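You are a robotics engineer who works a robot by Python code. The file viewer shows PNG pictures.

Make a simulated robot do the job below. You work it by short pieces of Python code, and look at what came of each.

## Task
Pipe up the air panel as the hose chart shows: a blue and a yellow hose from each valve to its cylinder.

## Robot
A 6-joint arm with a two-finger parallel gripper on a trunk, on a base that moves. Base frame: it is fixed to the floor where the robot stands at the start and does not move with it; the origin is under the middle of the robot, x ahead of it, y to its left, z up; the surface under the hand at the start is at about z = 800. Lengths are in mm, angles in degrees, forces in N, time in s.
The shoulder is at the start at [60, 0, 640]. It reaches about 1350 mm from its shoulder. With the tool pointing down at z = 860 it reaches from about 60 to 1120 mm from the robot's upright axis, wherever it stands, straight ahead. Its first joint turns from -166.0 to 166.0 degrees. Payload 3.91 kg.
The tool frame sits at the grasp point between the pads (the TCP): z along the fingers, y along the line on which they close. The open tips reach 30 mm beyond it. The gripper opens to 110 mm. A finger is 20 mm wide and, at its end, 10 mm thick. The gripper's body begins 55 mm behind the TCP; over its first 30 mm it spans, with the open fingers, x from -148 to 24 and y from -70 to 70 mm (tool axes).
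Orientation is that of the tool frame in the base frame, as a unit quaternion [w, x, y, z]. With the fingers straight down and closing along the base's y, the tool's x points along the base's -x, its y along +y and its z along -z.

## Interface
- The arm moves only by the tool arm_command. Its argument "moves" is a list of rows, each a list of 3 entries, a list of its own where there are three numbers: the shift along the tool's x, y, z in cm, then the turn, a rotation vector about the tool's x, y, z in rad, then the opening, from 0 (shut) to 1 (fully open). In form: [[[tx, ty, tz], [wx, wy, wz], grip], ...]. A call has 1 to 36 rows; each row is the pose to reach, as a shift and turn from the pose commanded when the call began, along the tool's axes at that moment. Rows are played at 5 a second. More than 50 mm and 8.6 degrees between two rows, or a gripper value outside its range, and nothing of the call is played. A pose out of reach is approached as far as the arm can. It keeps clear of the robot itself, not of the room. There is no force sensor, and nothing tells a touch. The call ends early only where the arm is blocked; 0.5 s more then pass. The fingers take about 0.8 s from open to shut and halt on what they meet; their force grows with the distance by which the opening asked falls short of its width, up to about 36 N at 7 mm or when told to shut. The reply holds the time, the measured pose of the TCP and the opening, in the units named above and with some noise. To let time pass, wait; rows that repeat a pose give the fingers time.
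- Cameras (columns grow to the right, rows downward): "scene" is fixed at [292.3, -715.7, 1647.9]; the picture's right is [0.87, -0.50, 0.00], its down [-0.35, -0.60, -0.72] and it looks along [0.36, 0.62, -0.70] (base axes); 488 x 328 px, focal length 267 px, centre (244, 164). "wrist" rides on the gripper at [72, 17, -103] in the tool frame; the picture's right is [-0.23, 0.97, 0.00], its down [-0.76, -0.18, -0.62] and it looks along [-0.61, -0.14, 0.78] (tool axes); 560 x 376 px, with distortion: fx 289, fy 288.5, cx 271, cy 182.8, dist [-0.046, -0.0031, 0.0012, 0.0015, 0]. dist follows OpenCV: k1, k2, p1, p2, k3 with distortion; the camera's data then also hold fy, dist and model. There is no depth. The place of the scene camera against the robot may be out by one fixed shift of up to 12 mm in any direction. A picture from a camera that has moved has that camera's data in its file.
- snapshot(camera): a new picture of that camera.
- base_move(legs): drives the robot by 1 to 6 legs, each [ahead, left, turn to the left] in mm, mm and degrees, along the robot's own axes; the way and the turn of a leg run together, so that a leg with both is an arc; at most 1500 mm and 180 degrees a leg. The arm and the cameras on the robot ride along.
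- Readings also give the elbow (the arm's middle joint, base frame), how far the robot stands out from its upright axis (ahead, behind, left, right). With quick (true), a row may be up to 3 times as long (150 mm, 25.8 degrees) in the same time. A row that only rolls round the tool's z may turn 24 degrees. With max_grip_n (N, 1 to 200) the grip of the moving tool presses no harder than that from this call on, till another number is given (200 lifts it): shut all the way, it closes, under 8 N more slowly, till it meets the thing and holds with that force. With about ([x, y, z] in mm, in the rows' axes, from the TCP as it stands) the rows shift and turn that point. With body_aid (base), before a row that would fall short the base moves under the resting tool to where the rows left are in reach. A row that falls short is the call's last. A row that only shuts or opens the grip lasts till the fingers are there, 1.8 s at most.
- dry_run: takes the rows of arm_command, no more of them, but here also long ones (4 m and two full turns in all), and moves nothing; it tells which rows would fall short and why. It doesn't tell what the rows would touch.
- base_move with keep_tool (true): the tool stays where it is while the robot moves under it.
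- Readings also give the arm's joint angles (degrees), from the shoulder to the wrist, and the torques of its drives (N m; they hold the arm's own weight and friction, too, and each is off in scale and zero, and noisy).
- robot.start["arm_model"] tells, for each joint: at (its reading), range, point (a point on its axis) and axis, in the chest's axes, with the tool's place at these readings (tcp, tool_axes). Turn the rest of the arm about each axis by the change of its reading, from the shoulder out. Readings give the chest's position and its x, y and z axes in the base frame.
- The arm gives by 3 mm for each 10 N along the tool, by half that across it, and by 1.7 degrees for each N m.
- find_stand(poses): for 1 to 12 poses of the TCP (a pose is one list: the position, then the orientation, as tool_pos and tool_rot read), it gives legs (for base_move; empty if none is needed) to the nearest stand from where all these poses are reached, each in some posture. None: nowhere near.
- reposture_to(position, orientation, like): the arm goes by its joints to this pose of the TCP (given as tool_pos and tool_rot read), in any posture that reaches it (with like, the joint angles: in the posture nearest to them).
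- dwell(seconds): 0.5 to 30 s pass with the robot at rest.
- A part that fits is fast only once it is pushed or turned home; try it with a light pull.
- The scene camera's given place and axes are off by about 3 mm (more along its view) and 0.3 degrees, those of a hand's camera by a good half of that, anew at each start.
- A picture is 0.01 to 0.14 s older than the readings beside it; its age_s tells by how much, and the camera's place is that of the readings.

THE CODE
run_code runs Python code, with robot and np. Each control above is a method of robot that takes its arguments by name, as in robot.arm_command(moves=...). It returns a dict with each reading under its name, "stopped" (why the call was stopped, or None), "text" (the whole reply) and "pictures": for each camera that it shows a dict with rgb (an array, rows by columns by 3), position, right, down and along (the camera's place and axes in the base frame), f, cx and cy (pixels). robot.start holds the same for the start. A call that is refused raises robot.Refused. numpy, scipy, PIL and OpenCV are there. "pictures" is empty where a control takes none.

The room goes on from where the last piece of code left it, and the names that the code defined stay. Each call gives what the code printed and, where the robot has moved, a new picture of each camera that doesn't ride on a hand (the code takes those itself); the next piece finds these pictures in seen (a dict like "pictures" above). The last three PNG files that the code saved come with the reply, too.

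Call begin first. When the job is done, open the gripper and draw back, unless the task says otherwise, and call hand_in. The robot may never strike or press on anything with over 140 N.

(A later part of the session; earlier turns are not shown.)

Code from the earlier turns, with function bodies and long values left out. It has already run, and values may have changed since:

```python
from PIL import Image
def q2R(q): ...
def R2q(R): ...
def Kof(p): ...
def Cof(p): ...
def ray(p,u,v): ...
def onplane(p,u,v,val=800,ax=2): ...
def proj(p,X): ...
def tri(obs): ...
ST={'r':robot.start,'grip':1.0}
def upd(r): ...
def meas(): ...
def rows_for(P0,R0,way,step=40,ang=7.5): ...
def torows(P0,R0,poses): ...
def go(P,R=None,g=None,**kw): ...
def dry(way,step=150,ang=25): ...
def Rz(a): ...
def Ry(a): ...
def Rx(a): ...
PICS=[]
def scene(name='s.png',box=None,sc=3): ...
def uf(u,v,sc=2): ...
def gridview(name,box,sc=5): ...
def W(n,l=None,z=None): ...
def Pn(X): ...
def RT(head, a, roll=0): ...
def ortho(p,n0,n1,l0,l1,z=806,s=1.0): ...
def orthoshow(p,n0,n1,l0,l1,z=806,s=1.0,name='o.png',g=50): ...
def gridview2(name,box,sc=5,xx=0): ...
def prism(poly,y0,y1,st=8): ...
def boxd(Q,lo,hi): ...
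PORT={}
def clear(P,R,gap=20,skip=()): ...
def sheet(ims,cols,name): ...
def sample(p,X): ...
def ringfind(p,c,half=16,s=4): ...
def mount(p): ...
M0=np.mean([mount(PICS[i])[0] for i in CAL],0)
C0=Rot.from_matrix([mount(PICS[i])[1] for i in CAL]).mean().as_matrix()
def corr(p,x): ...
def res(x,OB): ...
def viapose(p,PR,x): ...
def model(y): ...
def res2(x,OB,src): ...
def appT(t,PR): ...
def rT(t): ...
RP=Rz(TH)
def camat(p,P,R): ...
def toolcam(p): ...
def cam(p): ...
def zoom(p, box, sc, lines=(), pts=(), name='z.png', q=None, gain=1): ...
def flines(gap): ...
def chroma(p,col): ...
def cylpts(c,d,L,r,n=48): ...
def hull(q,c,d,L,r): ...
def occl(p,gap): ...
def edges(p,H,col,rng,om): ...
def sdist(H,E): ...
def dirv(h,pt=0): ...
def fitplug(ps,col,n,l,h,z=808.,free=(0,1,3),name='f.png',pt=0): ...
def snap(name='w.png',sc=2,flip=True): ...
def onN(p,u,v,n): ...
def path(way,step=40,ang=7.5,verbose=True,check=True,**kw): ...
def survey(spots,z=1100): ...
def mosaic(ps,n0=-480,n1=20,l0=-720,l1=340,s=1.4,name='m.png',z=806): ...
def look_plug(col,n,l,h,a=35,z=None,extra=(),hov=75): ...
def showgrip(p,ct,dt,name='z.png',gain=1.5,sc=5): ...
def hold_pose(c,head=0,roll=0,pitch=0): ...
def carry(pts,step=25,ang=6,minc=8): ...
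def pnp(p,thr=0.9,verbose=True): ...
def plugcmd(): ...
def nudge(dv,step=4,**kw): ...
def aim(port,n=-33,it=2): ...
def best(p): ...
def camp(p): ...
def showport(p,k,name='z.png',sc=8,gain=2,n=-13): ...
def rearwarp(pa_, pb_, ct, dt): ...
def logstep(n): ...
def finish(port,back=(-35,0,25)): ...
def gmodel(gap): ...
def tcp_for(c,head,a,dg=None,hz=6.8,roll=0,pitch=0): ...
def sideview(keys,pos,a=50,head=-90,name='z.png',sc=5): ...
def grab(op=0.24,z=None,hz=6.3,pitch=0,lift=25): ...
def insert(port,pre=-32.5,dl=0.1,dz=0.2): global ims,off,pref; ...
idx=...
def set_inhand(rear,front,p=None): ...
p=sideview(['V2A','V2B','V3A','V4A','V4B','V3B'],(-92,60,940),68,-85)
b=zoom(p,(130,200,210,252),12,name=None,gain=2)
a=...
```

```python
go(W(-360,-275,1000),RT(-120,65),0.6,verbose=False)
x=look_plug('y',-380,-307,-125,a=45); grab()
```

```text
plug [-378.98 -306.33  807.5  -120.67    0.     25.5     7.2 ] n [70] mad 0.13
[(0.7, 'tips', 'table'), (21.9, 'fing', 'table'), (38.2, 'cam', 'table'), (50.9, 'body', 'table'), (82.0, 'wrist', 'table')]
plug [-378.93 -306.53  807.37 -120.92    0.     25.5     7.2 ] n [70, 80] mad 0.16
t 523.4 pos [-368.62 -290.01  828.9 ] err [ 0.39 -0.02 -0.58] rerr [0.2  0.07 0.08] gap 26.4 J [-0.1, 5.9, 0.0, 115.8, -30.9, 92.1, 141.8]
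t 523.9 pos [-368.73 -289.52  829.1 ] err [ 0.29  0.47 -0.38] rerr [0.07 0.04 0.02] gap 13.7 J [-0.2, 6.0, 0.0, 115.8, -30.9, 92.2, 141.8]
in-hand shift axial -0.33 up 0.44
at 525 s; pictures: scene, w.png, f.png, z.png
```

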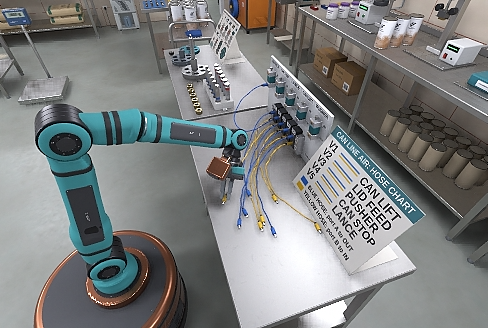

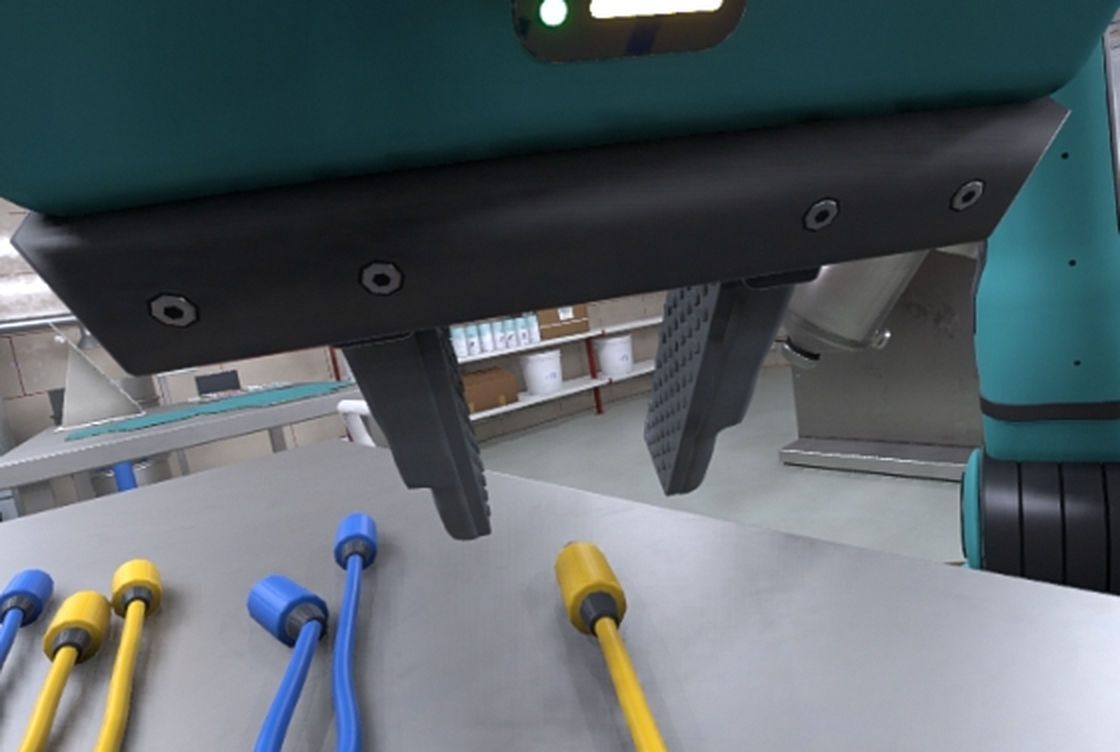

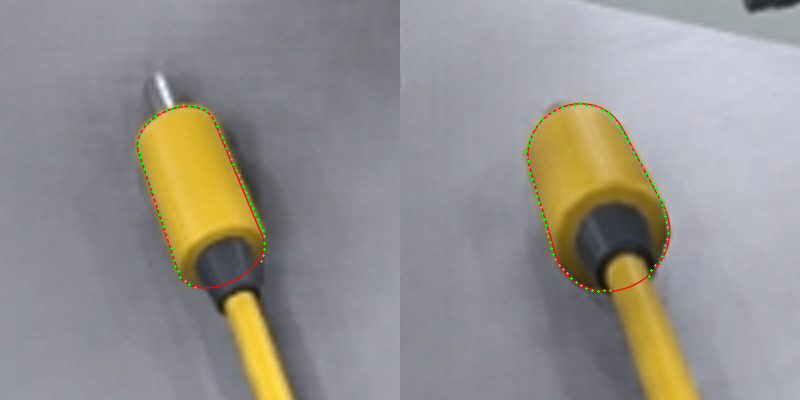

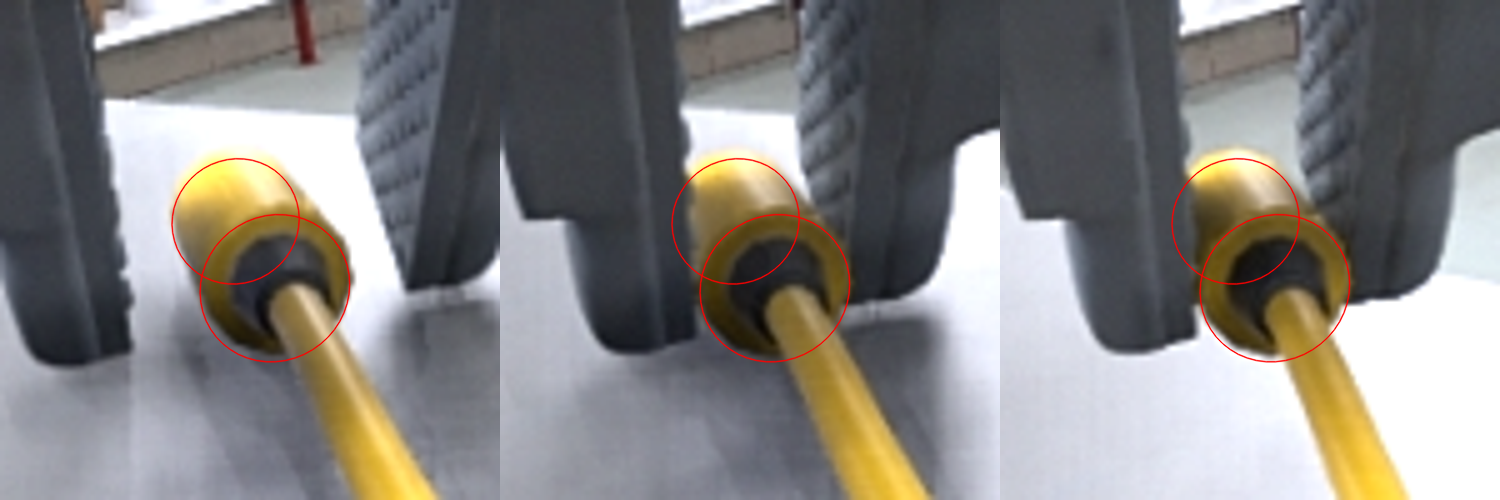

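```python
set_inhand(0.6,0.6)
def slack(anchor,pts): print('dist',[int(np.linalg.norm(np.array(q[:3])-PORT[anchor]-[-34,0,0])) for q in pts])
pts=[(-355,-265,890,-115),(-330,-110,1020,-75),(-280,80,1090,-30),(-150,210,1085,-5),(-55,224,1050,0)]; slack('V2B',pts)
carry(pts,step=22)
p=snap(); pnp(p); ps=scene('s.png',(190,60,350,250),5)
```

```text
a 45.0
dist [452, 374, 339, 299, 258]
t 533.9 pos [ -73.34  223.86 1070.1 ] err [ 0.62 -0.14 -0.84] rerr [ 0.09 -0.08  0.04] gap 13.6 J [-26.1, 24.5, 0.0, 64.0, -31.6, 57.4, 47.5]
pnp ['CS_IN', 'CS_OUT', 'LA_IN', 'LA_OUT'] [-0.44  0.66 -0.12 -0.01  0.02 -0.07] rms 0.07 plug [ -55.48  224.28 1050.09] dir deg [-0.18  0.07]
at 534 s; pictures: scene, z.png, w.png, s.png
```

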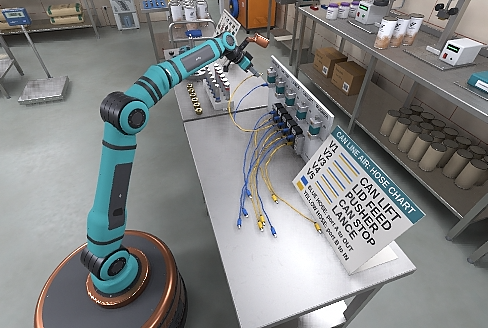

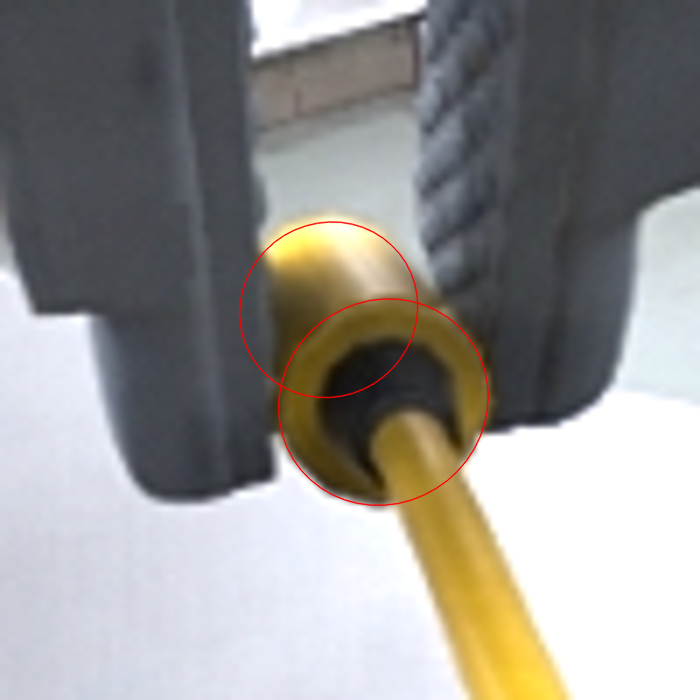

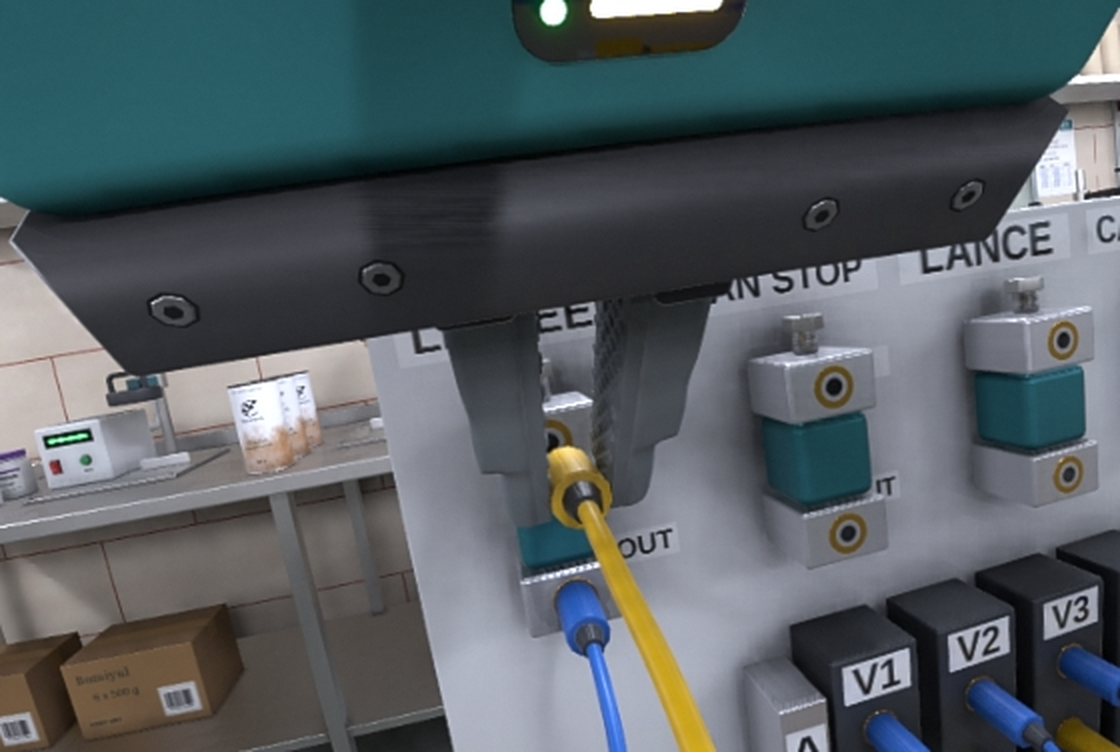

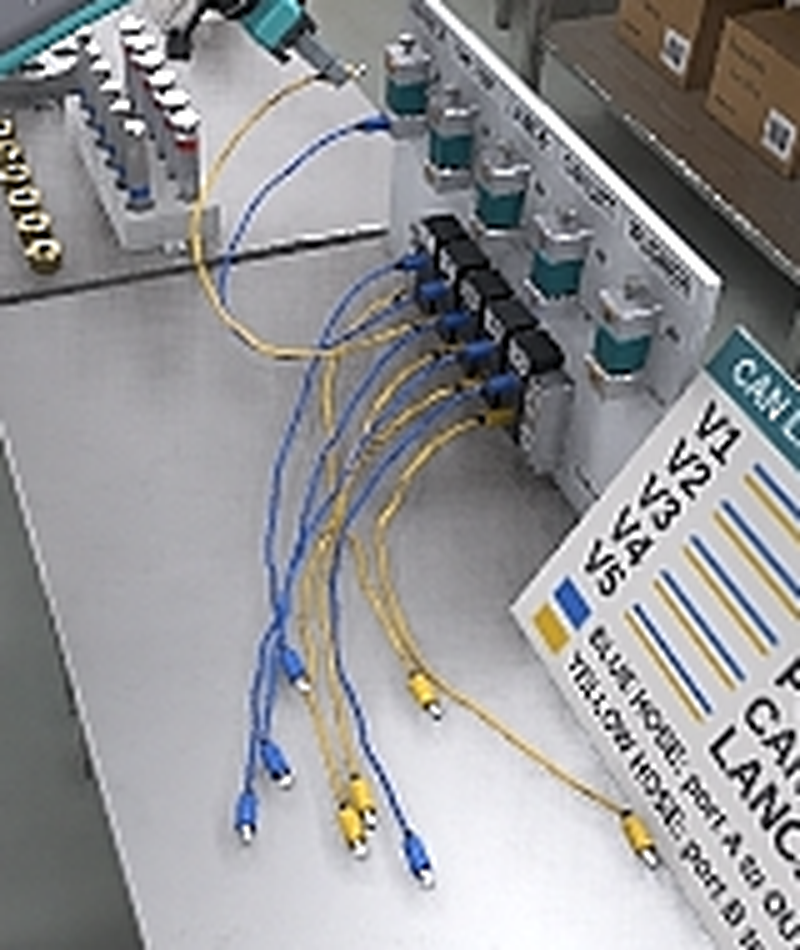

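```python
ok=insert('LF_IN',dz=0.1); print(ok)
if ok:
    finish('LF_IN',back=(-30,0,45)); Image.open('w.png').save('w0.png')
    path([(W(-250,100,1150),RT(-30,55),0.6),(W(-340,-380,1000),RT(-110,65),0.6)],verbose=False)
    x=look_plug('b',-353,-411,-112,a=45)
```

```text
aim [ 0.09  0.32 -0.31] 2
cmd -29 hand [-29.01   1.08  -0.45] k 2 dir [-0.2   0.01] slip [ 0.01 -0.  ] 2.4 [-60.87, 0.29, -17.91, -0.71, -0.98, -0.14]
cmd -26 hand [-26.35   0.41   0.51] k 2 dir [-0.13  0.1 ] slip [ 0.   -0.01] 1.8 [-59.23, 0.22, -17.84, -0.74, -0.77, -0.16]
cmd -23 hand [-23.85   0.22  -0.12] k 2 dir [-0.28 -0.01] slip [-0.   -0.03] 2.0 [-58.43, 0.14, -18.72, -0.63, -1.42, -0.19]
cmd -19 hand [-20.27   0.44  -0.02] k 2 dir [-0.38 -0.19] slip [-0.02 -0.02] 2.2 [-58.94, 0.39, -18.73, -0.83, -1.99, -0.21]
cmd -15 hand [-17.7    0.4    0.04] k 2 dir [-0.53 -0.37] slip [-0.01 -0.02] 1.8 [-58.0, 0.4, -19.2, -1.14, -3.08, -0.23]
cmd -12 hand [-14.89  -0.09  -0.05] k 2 dir [-0.22 -0.57] slip [-0.01 -0.01] 2.1 [-56.79, 0.68, -18.98, -1.18, -3.01, -0.21]
cmd -10 hand [-13.25   0.23   0.12] k 2 dir [-0.09 -0.43] slip [-0.02 -0.05] 2.6 [-57.13, 0.04, -19.1, -1.19, -3.07, -0.2]
cmd -8.5 hand [-12.51   0.09  -0.02] k 2 dir [-0.14 -0.43] slip [-0.01 -0.03] 2.4 [-57.67, 0.4, -19.75, -1.36, -3.8, -0.15]
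cmd -7.2 hand [-12.48   0.11   0.07] k 2 dir [-0.12 -0.6 ] slip [-0.03 -0.04] 2.4 [-56.82, 0.35, -20.18, -1.52, -3.95, -0.18]
True
pull test: depth -12.48 -> [-12.37 -12.32 -12.33]
plug [-353.05 -412.57  807.5  -110.51    0.     25.5     7.2 ] n [68] mad 0.16
[(0.7, 'tips', 'table'), (21.9, 'fing', 'table'), (38.2, 'cam', 'table'), (50.9, 'body', 'table'), (82.0, 'wrist', 'table')]
plug [-352.48 -412.34  808.09 -110.82    0.     25.5     7.2 ] n [68, 74] mad 0.4
at 552 s; pictures: scene, w0.png, w.png, f.png
```

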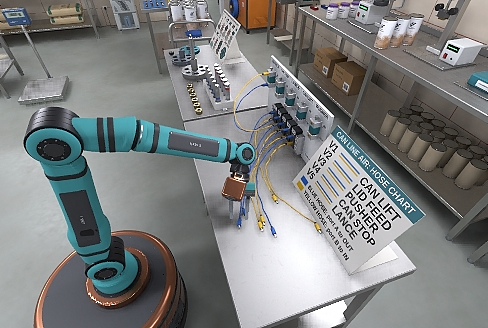

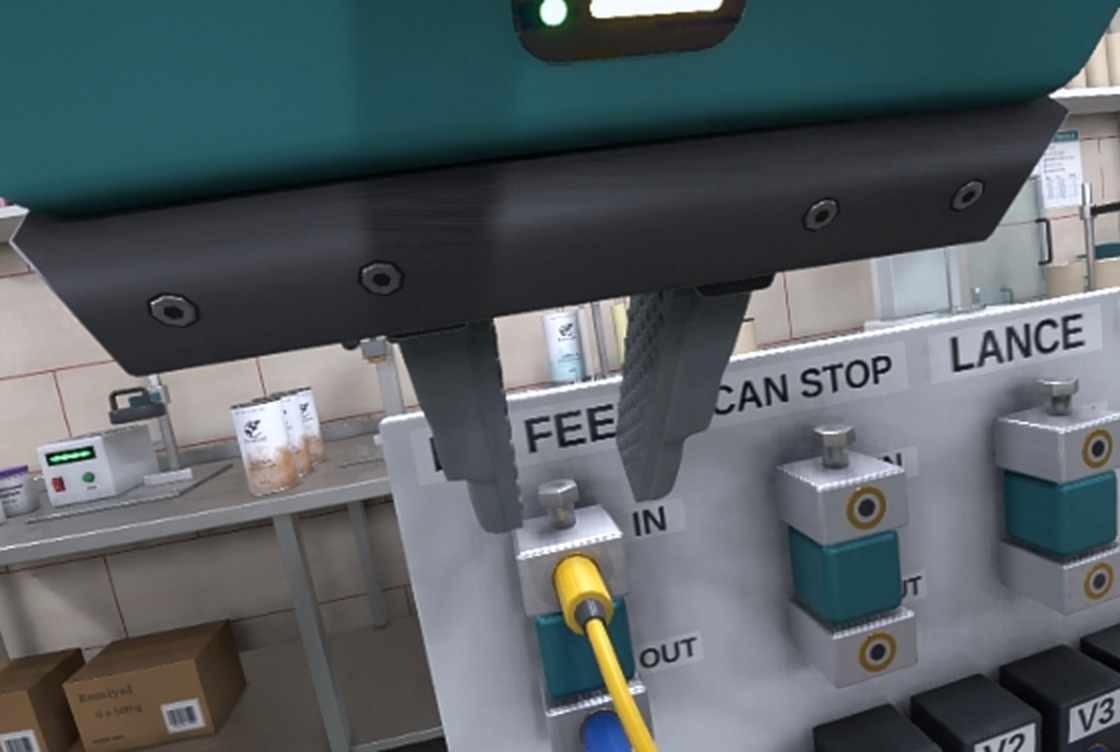

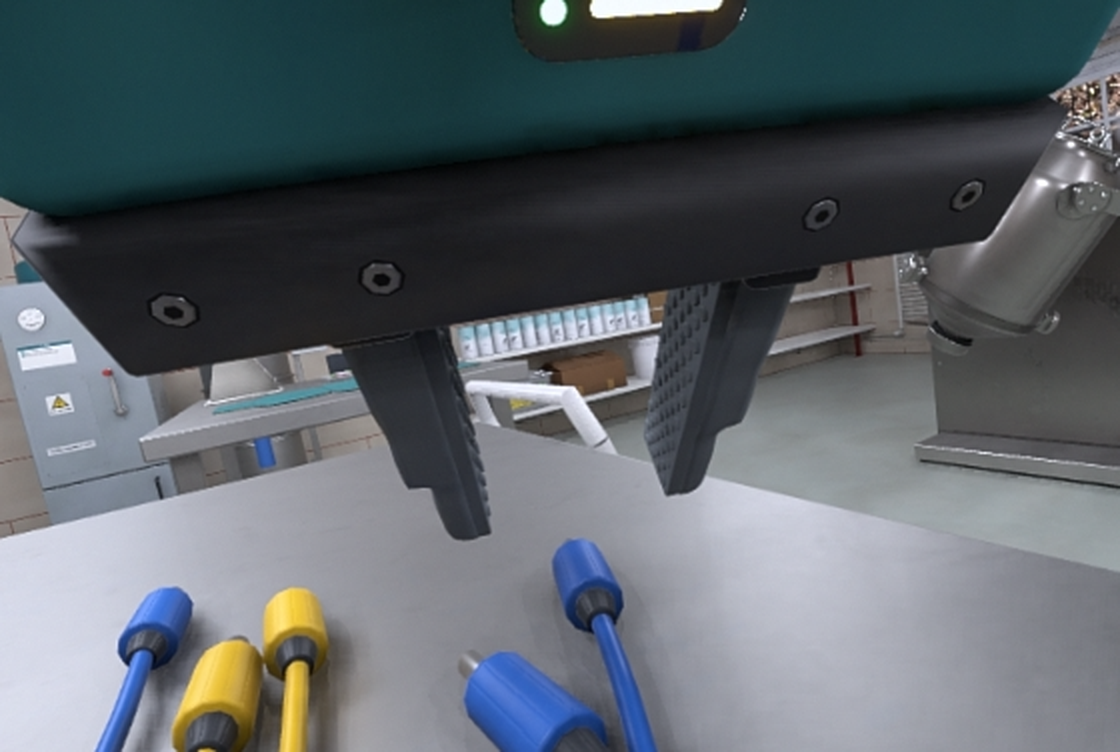

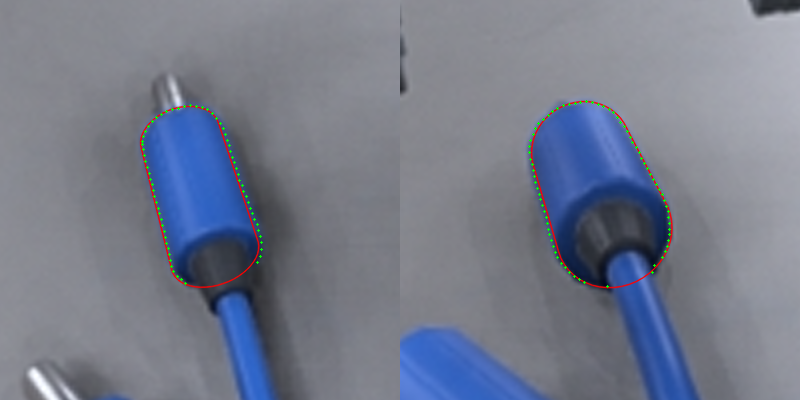

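```python
grab(z=808.0)
pts=[(-335,-375,890,-105),(-330,-230,1030,-70),(-330,-80,1100,-40)]; slack('V4A',pts)
carry(pts,step=22); ps=scene('s.png',(190,60,350,250),6)
```

```text
t 554.0 pos [-346.61 -393.08  828.1 ] err [-0.98  1.23 -1.88] rerr [-0.05  0.11  0.09] gap 26.5 J [8.7, 4.8, 0.0, 117.2, -40.4, 82.5, 129.0]
t 554.6 pos [-346.75 -392.91  828.  ] err [-1.12  1.4  -1.98] rerr [ 0.05  0.09 -0.07] gap 13.6 J [8.7, 4.8, 0.0, 117.2, -40.4, 82.5, 128.9]
in-hand shift axial 0.56 up 1.34
dist [441, 369, 359]
t 560.6 pos [-344.82  -65.32 1118.3 ] err [ 0.38  1.93 -2.35] rerr [-0.27 -0.15  0.19] gap 13.6 J [-25.0, -6.4, 0.0, 98.0, -44.6, 79.5, 82.2]
at 561 s; pictures: scene, z.png, s.png
```

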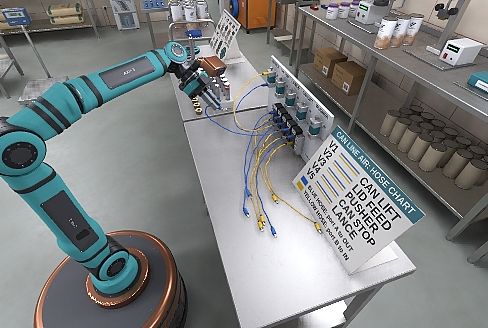

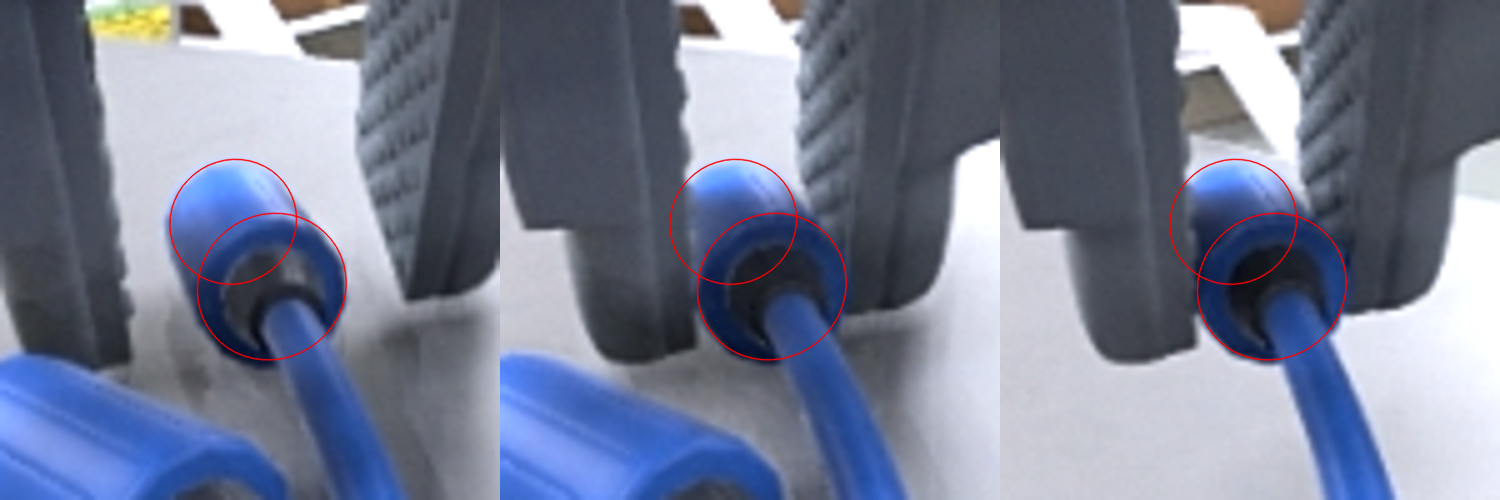

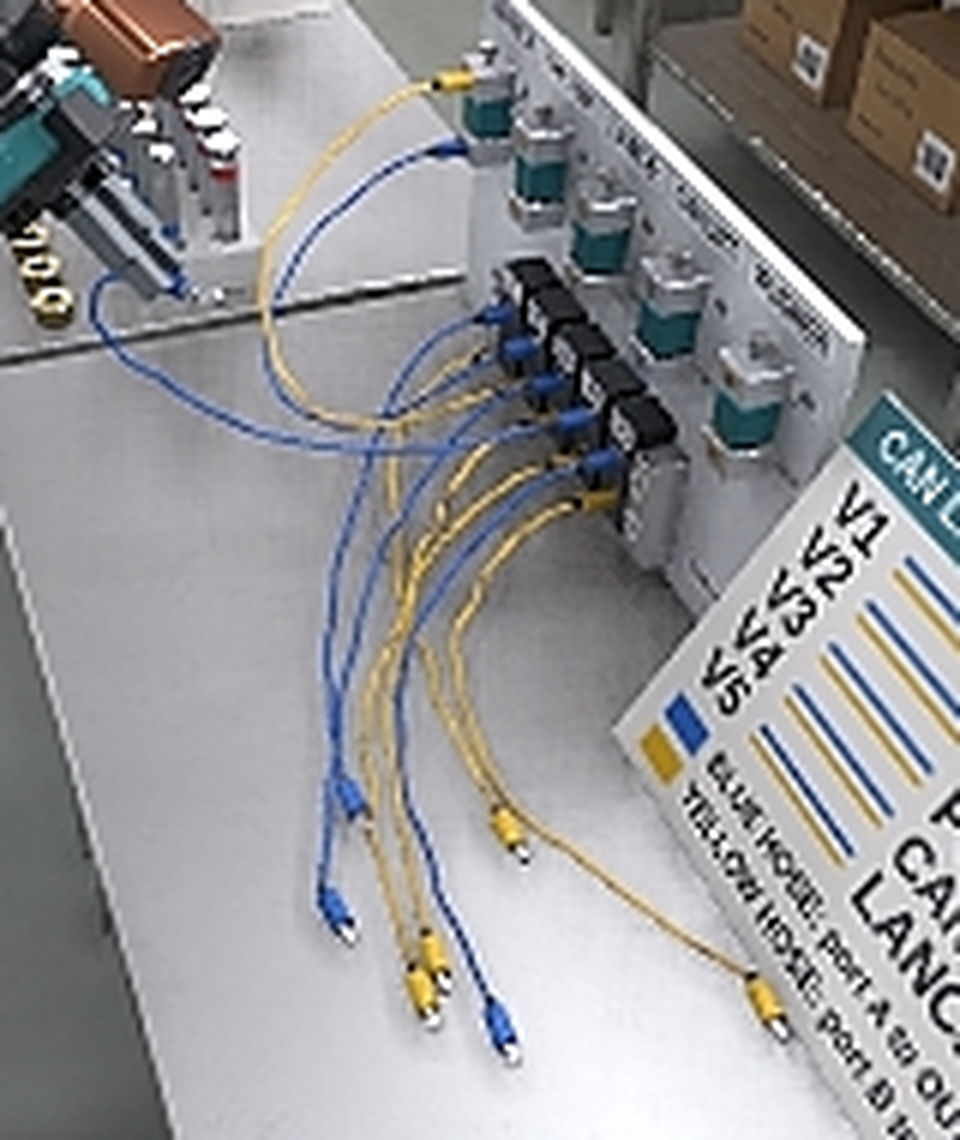

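```python
def resync(n=14):
    global idx
    idx=[i for i in range(max(ST.get('sync',0),len(PICS)-40),len(PICS)) if not PICS[i].get('loaded') and np.linalg.norm(PICS[i]['tool'][0]-PICS[i]['cmd'][0])<4.5][-n:]
    if len(idx)<5: return
    e=np.mean([ (PICS[i]['tool'][0]+PICS[i]['position']-Cof(PICS[i])@C0.T@M0)/2-PICS[i]['cmd'][0] for i in idx],0)
    print('resync',len(idx),e@RP); ST['cmd']=(ST['cmd'][0]+e,ST['cmd'][1]); ST['sync']=len(PICS)
resync()
pts=[(-220,60,1080,-15),(-110,108,1025,-3),(-55,112,990,0)]; slack('V4A',pts)
carry(pts,step=22); p=snap('w0.png'); pnp(p)
ok=insert('CS_OUT',dz=0.2); print(ok)
if ok: finish('CS_OUT',back=(-30,0,45))
```

```text
resync 14 [-0.39 -0.12 -0.81]
dist [283, 217, 189]
t 565.5 pos [ -73.28  111.57 1011.2 ] err [ 1.56 -0.43  0.55] rerr [-0.   -0.05 -0.18] gap 13.6 J [-19.4, 17.4, 0.0, 80.6, -31.1, 45.6, 46.3]
pnp ['LA_OUT', 'CL_OUT'] [-0.16 -0.07  0.27  0.01 -0.01 -0.02] rms 0.05 plug [-54.49 111.85 991.22] dir deg [0.06 0.05]
aim [ 0.19 -0.23  0.2 ] 1
cmd -29 hand [-29.09   0.31  -0.51] k 1 dir [0.01 0.05] slip [-0.02  0.01] 3.4 [-52.05, 0.27, -17.84, -0.62, -0.8, -0.12]
cmd -26 hand [-26.42   0.25  -0.66] k 1 dir [ 0.06 -0.01] slip [-0.04 -0.  ] 3.7 [-52.18, 0.32, -18.03, -0.53, -0.83, -0.22]
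cmd -23 hand [-23.82   0.42  -0.47] k 1 dir [0.04 0.06] slip [-0.13 -0.01] 2.8 [-50.91, 0.02, -17.56, -0.48, -0.95, -0.15]
cmd -19 hand [-21.43   0.72   0.48] k 1 dir [-0.06  0.07] slip [-0.12 -0.02] 4.1 [-49.66, 0.06, -17.86, -0.56, -1.6, -0.28]
cmd -15 hand [-17.67   1.1    0.59] k 1 dir [-0.17 -0.18] slip [-0.11 -0.05] 4.9 [-50.48, 0.3, -19.23, -0.8, -2.18, -0.13]
cmd -12 hand [-15.76   0.4    0.72] k 1 dir [ 0.01 -0.42] slip [-0.12 -0.07] 5.5 [-48.43, 0.02, -20.05, -1.29, -2.63, -0.22]
cmd -10 hand [-12.71   0.1    0.4 ] k 1 dir [-0.06 -0.31] slip [-0.18 -0.08] 5.9 [-49.55, 0.07, -18.68, -1.11, -2.33, -0.14]
cmd -8.5 hand [-12.07   0.62   0.63] k 1 dir [-0.03 -0.28] slip [-0.06 -0.1 ] 6.1 [-48.85, 0.03, -19.15, -1.09, -2.39, -0.11]
cmd -7.2 hand [-11.83   0.54   0.59] k 1 dir [ 0.02 -0.31] slip [-0.07 -0.08] 6.2 [-49.0, 0.21, -19.57, -1.32, -2.67, -0.12]
cmd -6 hand [-11.58   0.27   0.65] k 1 dir [ 0.07 -0.39] slip [-0.09 -0.1 ] 5.9 [-47.74, 0.33, -20.16, -1.58, -3.1, -0.12]
True
pull test: depth -11.58 -> [-11.75 -11.64 -11.54]
at 575 s; pictures: scene, w0.png, z.png, w.png
```

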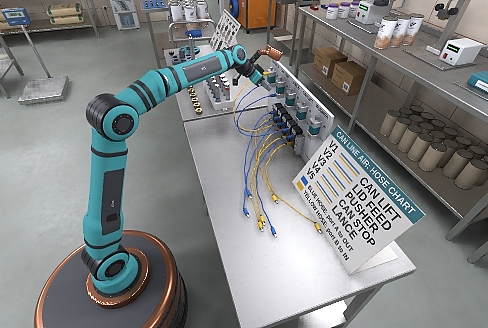

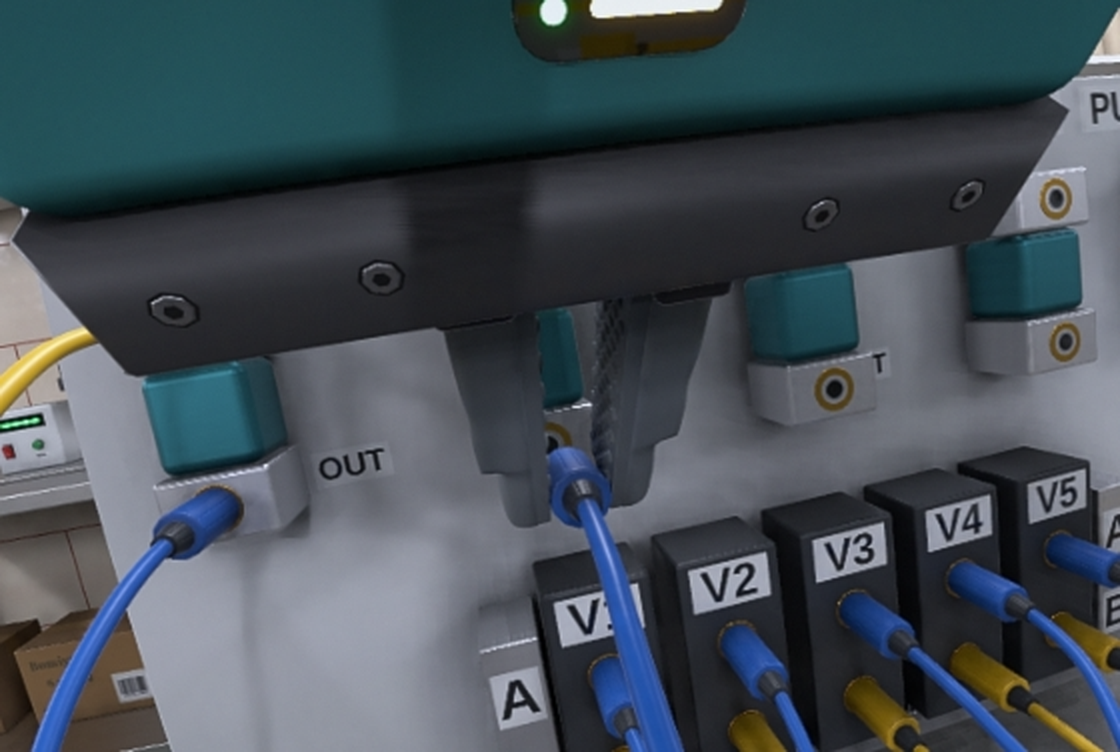

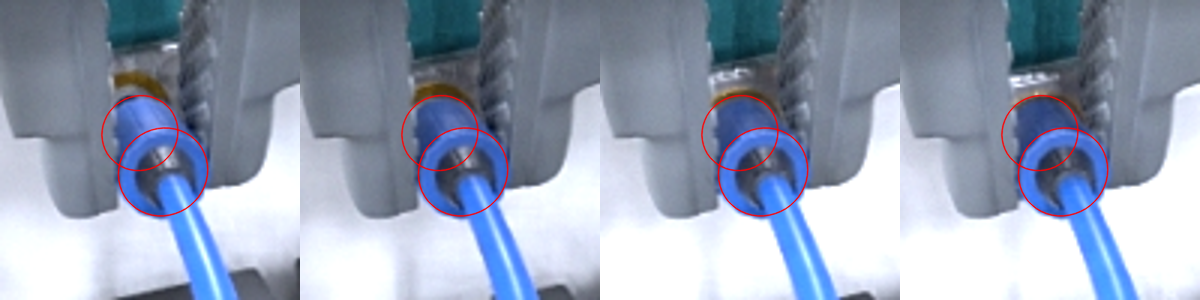

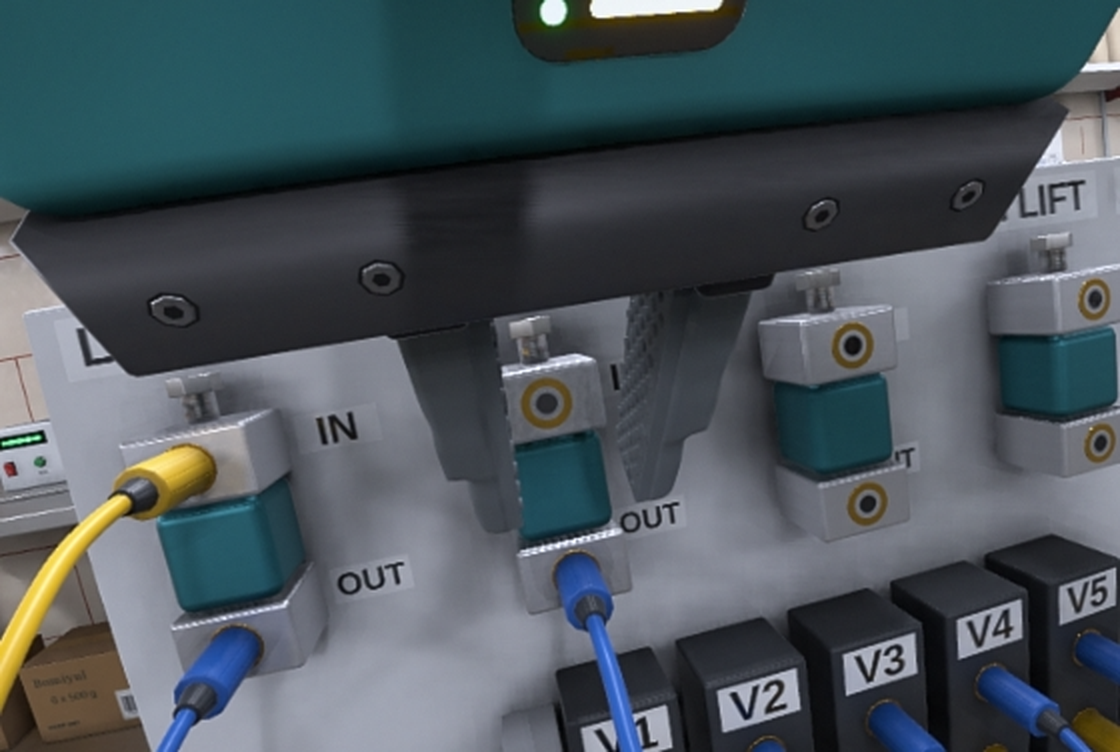

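```python
go(W(-250,40,1170),RT(0,60),0.6,verbose=False)
SV=survey([(-400,-150),(-380,-400)],1100); mosaic(SV,n0=-450,n1=-20,l0=-600,l1=150,s=2)
```

```text
at 581 s; pictures: scene, m.png
```

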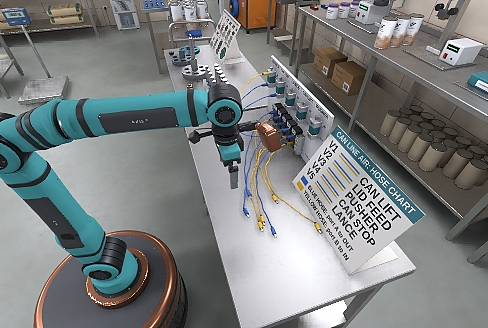

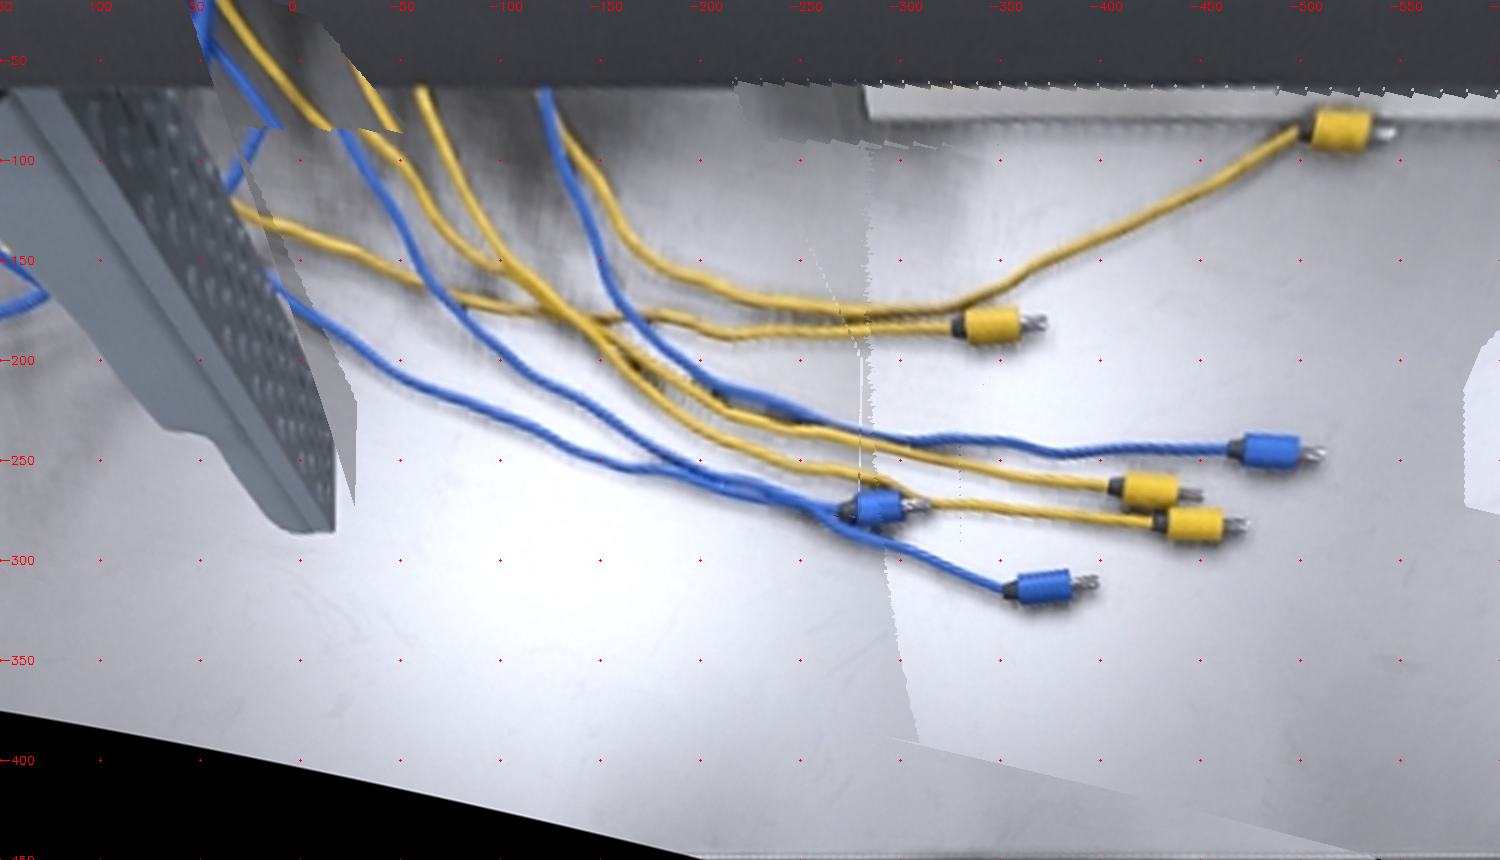

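```python
resync()
go(W(-315,-345,980),RT(-80,65),0.6,verbose=False)
x=look_plug('b',-313,-373,-84,a=45); grab(z=807.8)
pts=[(-305,-345,890,-80),(-320,-260,1020,-50),(-300,-224,1080,-25)]; slack('V3A',pts)
carry(pts,step=22); ps=scene('s.png',(190,60,350,250),6)
```

```text
resync 9 [ 0.16 -0.13  0.88]
plug [-313.81 -373.43  807.5   -83.76    0.     25.5     7.2 ] n [67] mad 0.1
[(0.7, 'tips', 'table'), (21.9, 'fing', 'table'), (38.2, 'cam', 'table'), (50.9, 'body', 'table'), (82.0, 'wrist', 'table')]
plug [-314.1  -374.57  806.02  -83.64    0.     25.5     7.2 ] n [67, 76] mad 0.38
t 588.8 pos [-316.57 -354.32  828.9 ] err [-0.34  1.08 -0.88] rerr [0.15 0.22 0.15] gap 25.8 J [3.6, 1.9, 0.0, 120.6, -48.9, 69.1, 115.7]
t 589.3 pos [-316.85 -353.97  828.9 ] err [-0.62  1.43 -0.88] rerr [-0.06  0.14 -0.12] gap 13.1 J [3.5, 1.8, 0.0, 120.7, -49.0, 68.8, 115.4]
in-hand shift axial 0.82 up 0.70
dist [438, 405, 392]
t 594.6 pos [-319.48 -215.85 1098.7 ] err [-1.26 -0.35 -2.58] rerr [0.09 0.11 0.35] gap 13.1 J [-5.9, -14.0, 0.0, 106.7, -35.3, 56.7, 55.1]
at 595 s; pictures: scene, f.png, z.png, s.png
```

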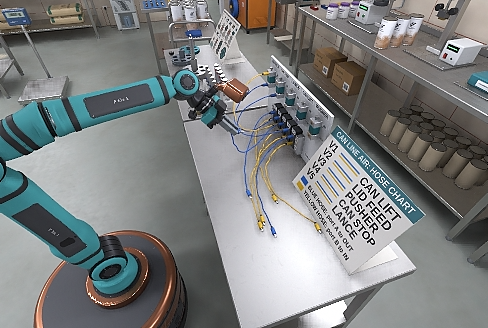

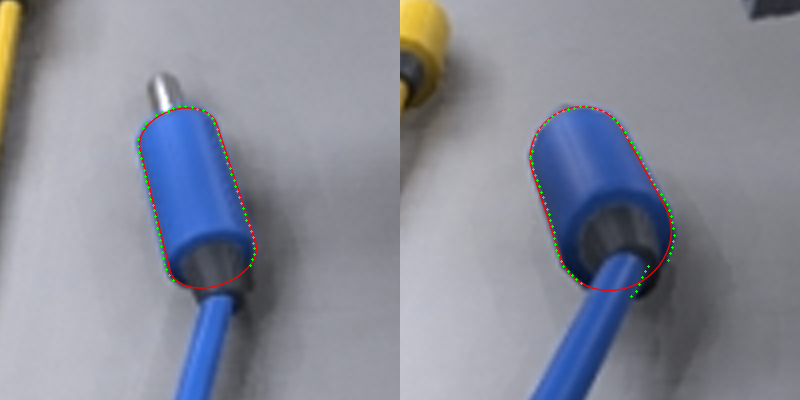

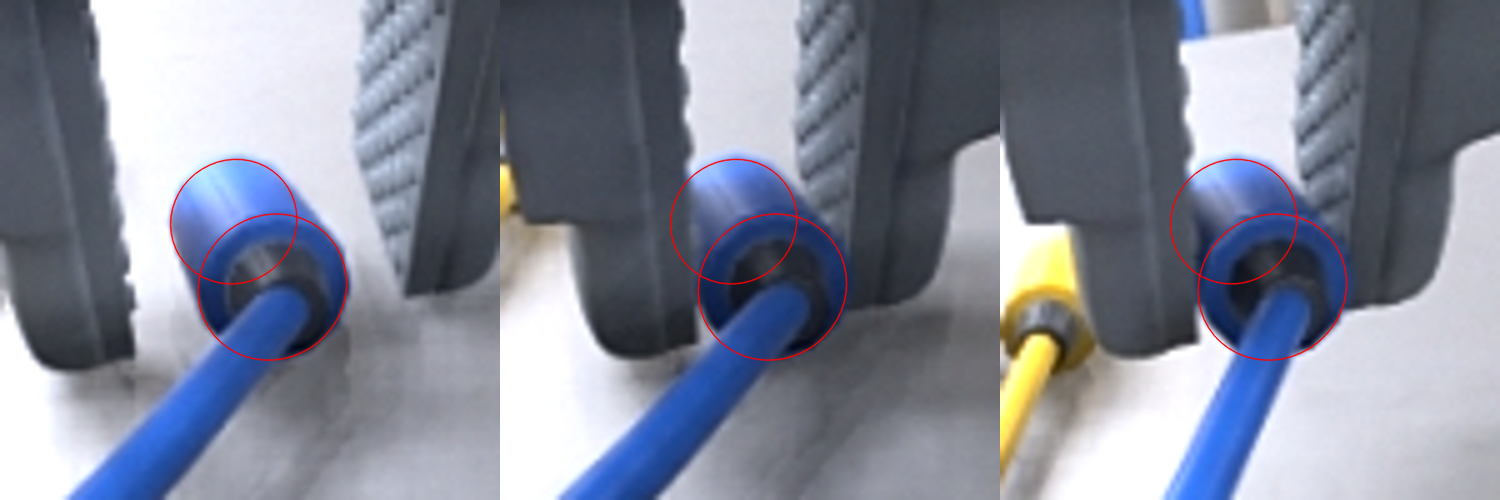

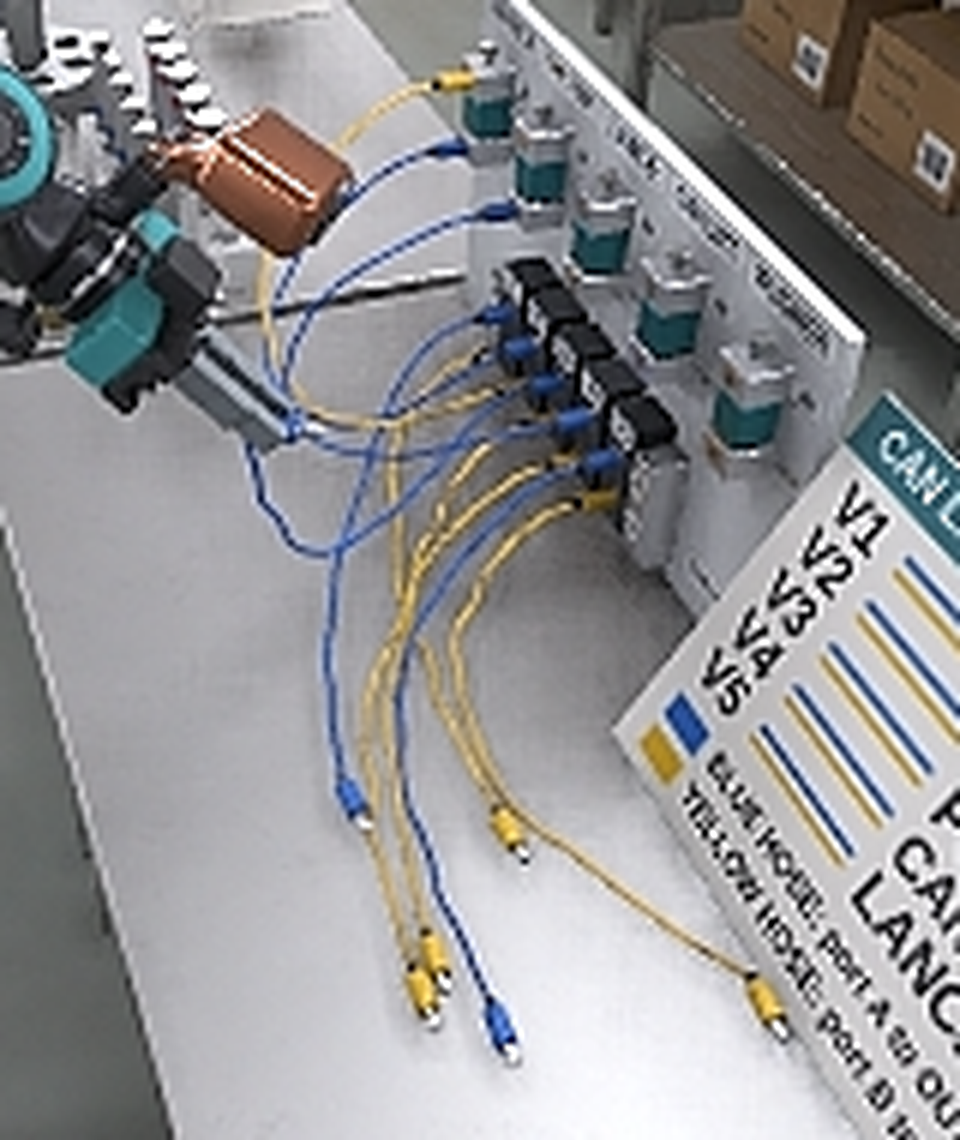

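```python
set_inhand(0.25,0.25)
pts=[(-170,-224,1050,-8),(-55,-224,990,0)]; slack('V3A',pts); print(clear(*hold_pose(PORT['PU_OUT']+[-12.8,0,0]),14))
carry(pts,step=22); p=snap('w0.png'); pnp(p)
ok=insert('PU_OUT',dz=0.2); print(ok)
if ok: finish('PU_OUT',back=(-30,0,45))
```

```text
a 45.0
dist [302, 243]
[(4.6, 'tips', 'cPU'), (25.8, 'fing', 'cPU'), (28.1, 'copper', 'rPU'), (28.5, 'copper', 'panel'), (38.6, 'tips', 'panel')]
t 597.5 pos [ -75.48 -224.77 1010.9 ] err [-0.38 -0.77 -0.13] rerr [ 0.05  0.06 -0.08] gap 13.1 J [6.1, 6.6, 0.0, 95.1, -7.7, 33.5, 10.7]
pnp ['CL_OUT'] [-0.1   0.02 -0.53 -0.02  0.02  0.  ] rms 0.03 plug [ -55.1  -224.19  989.01] dir deg [0.04 0.01]
aim [ 0.08  0.07 -0.36] 1
cmd -29 hand [-29.35   0.3    0.08] k 1 dir [0.01 0.01] slip [0.   0.01] 1.0 [-39.59, 0.14, -18.82, -0.27, -1.22, -0.15]
cmd -26 hand [-26.53   1.14   0.14] k 1 dir [0.08 0.1 ] slip [-0.01 -0.  ] 1.4 [-41.24, 0.35, -17.88, -0.27, -1.27, -0.14]
cmd -23 hand [-23.31   0.46   0.31] k 1 dir [0.02 0.02] slip [-0.01 -0.01] 1.6 [-41.18, 0.03, -18.45, -0.11, -1.29, -0.22]
cmd -19 hand [-20.66   0.16   0.38] k 1 dir [ 0.06 -0.33] slip [0.04 0.12] 2.7 [-42.05, 0.27, -20.19, -0.24, -2.34, -0.23]
cmd -15 hand [-17.21   0.09   0.15] k 1 dir [ 0.05 -0.32] slip [0.04 0.1 ] 3.4 [-42.11, 0.35, -20.29, -0.25, -2.52, -0.17]
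cmd -12 hand [-16.08  -0.2    0.54] k 1 dir [-0.05 -0.49] slip [0.   0.06] 3.8 [-40.09, -0.01, -20.8, -0.23, -3.54, -0.18]
cmd -10 hand [-14.94  -0.05   0.25] k 1 dir [ 0.07 -0.68] slip [0.01 0.05] 3.9 [-38.66, 0.7, -21.95, -0.26, -3.91, -0.24]
cmd -8.5 hand [-11.79  -0.04   0.23] k 1 dir [ 0.03 -0.53] slip [0.01 0.05] 4.4 [-40.03, 0.25, -20.51, -0.12, -3.35, -0.22]
cmd -7.2 hand [-11.73  -0.47   0.31] k 1 dir [ 0.06 -0.54] slip [0.   0.03] 4.4 [-40.86, 0.23, -21.2, -0.21, -3.39, -0.16]
cmd -6 hand [-10.63   0.1    0.11] k 1 dir [ 0.13 -0.6 ] slip [-0.    0.02] 4.4 [-39.1, 0.43, -22.11, -0.32, -4.33, -0.16]
cmd -5 hand [-10.99  -0.02   0.18] k 1 dir [ 0.04 -0.79] slip [-0.01  0.04] 4.2 [-38.89, 0.65, -23.71, -0.19, -5.27, -0.26]
True
pull test: depth -10.99 -> [-10.77 -10.83 -10.87]
at 609 s; pictures: scene, w0.png, z.png, w.png
```

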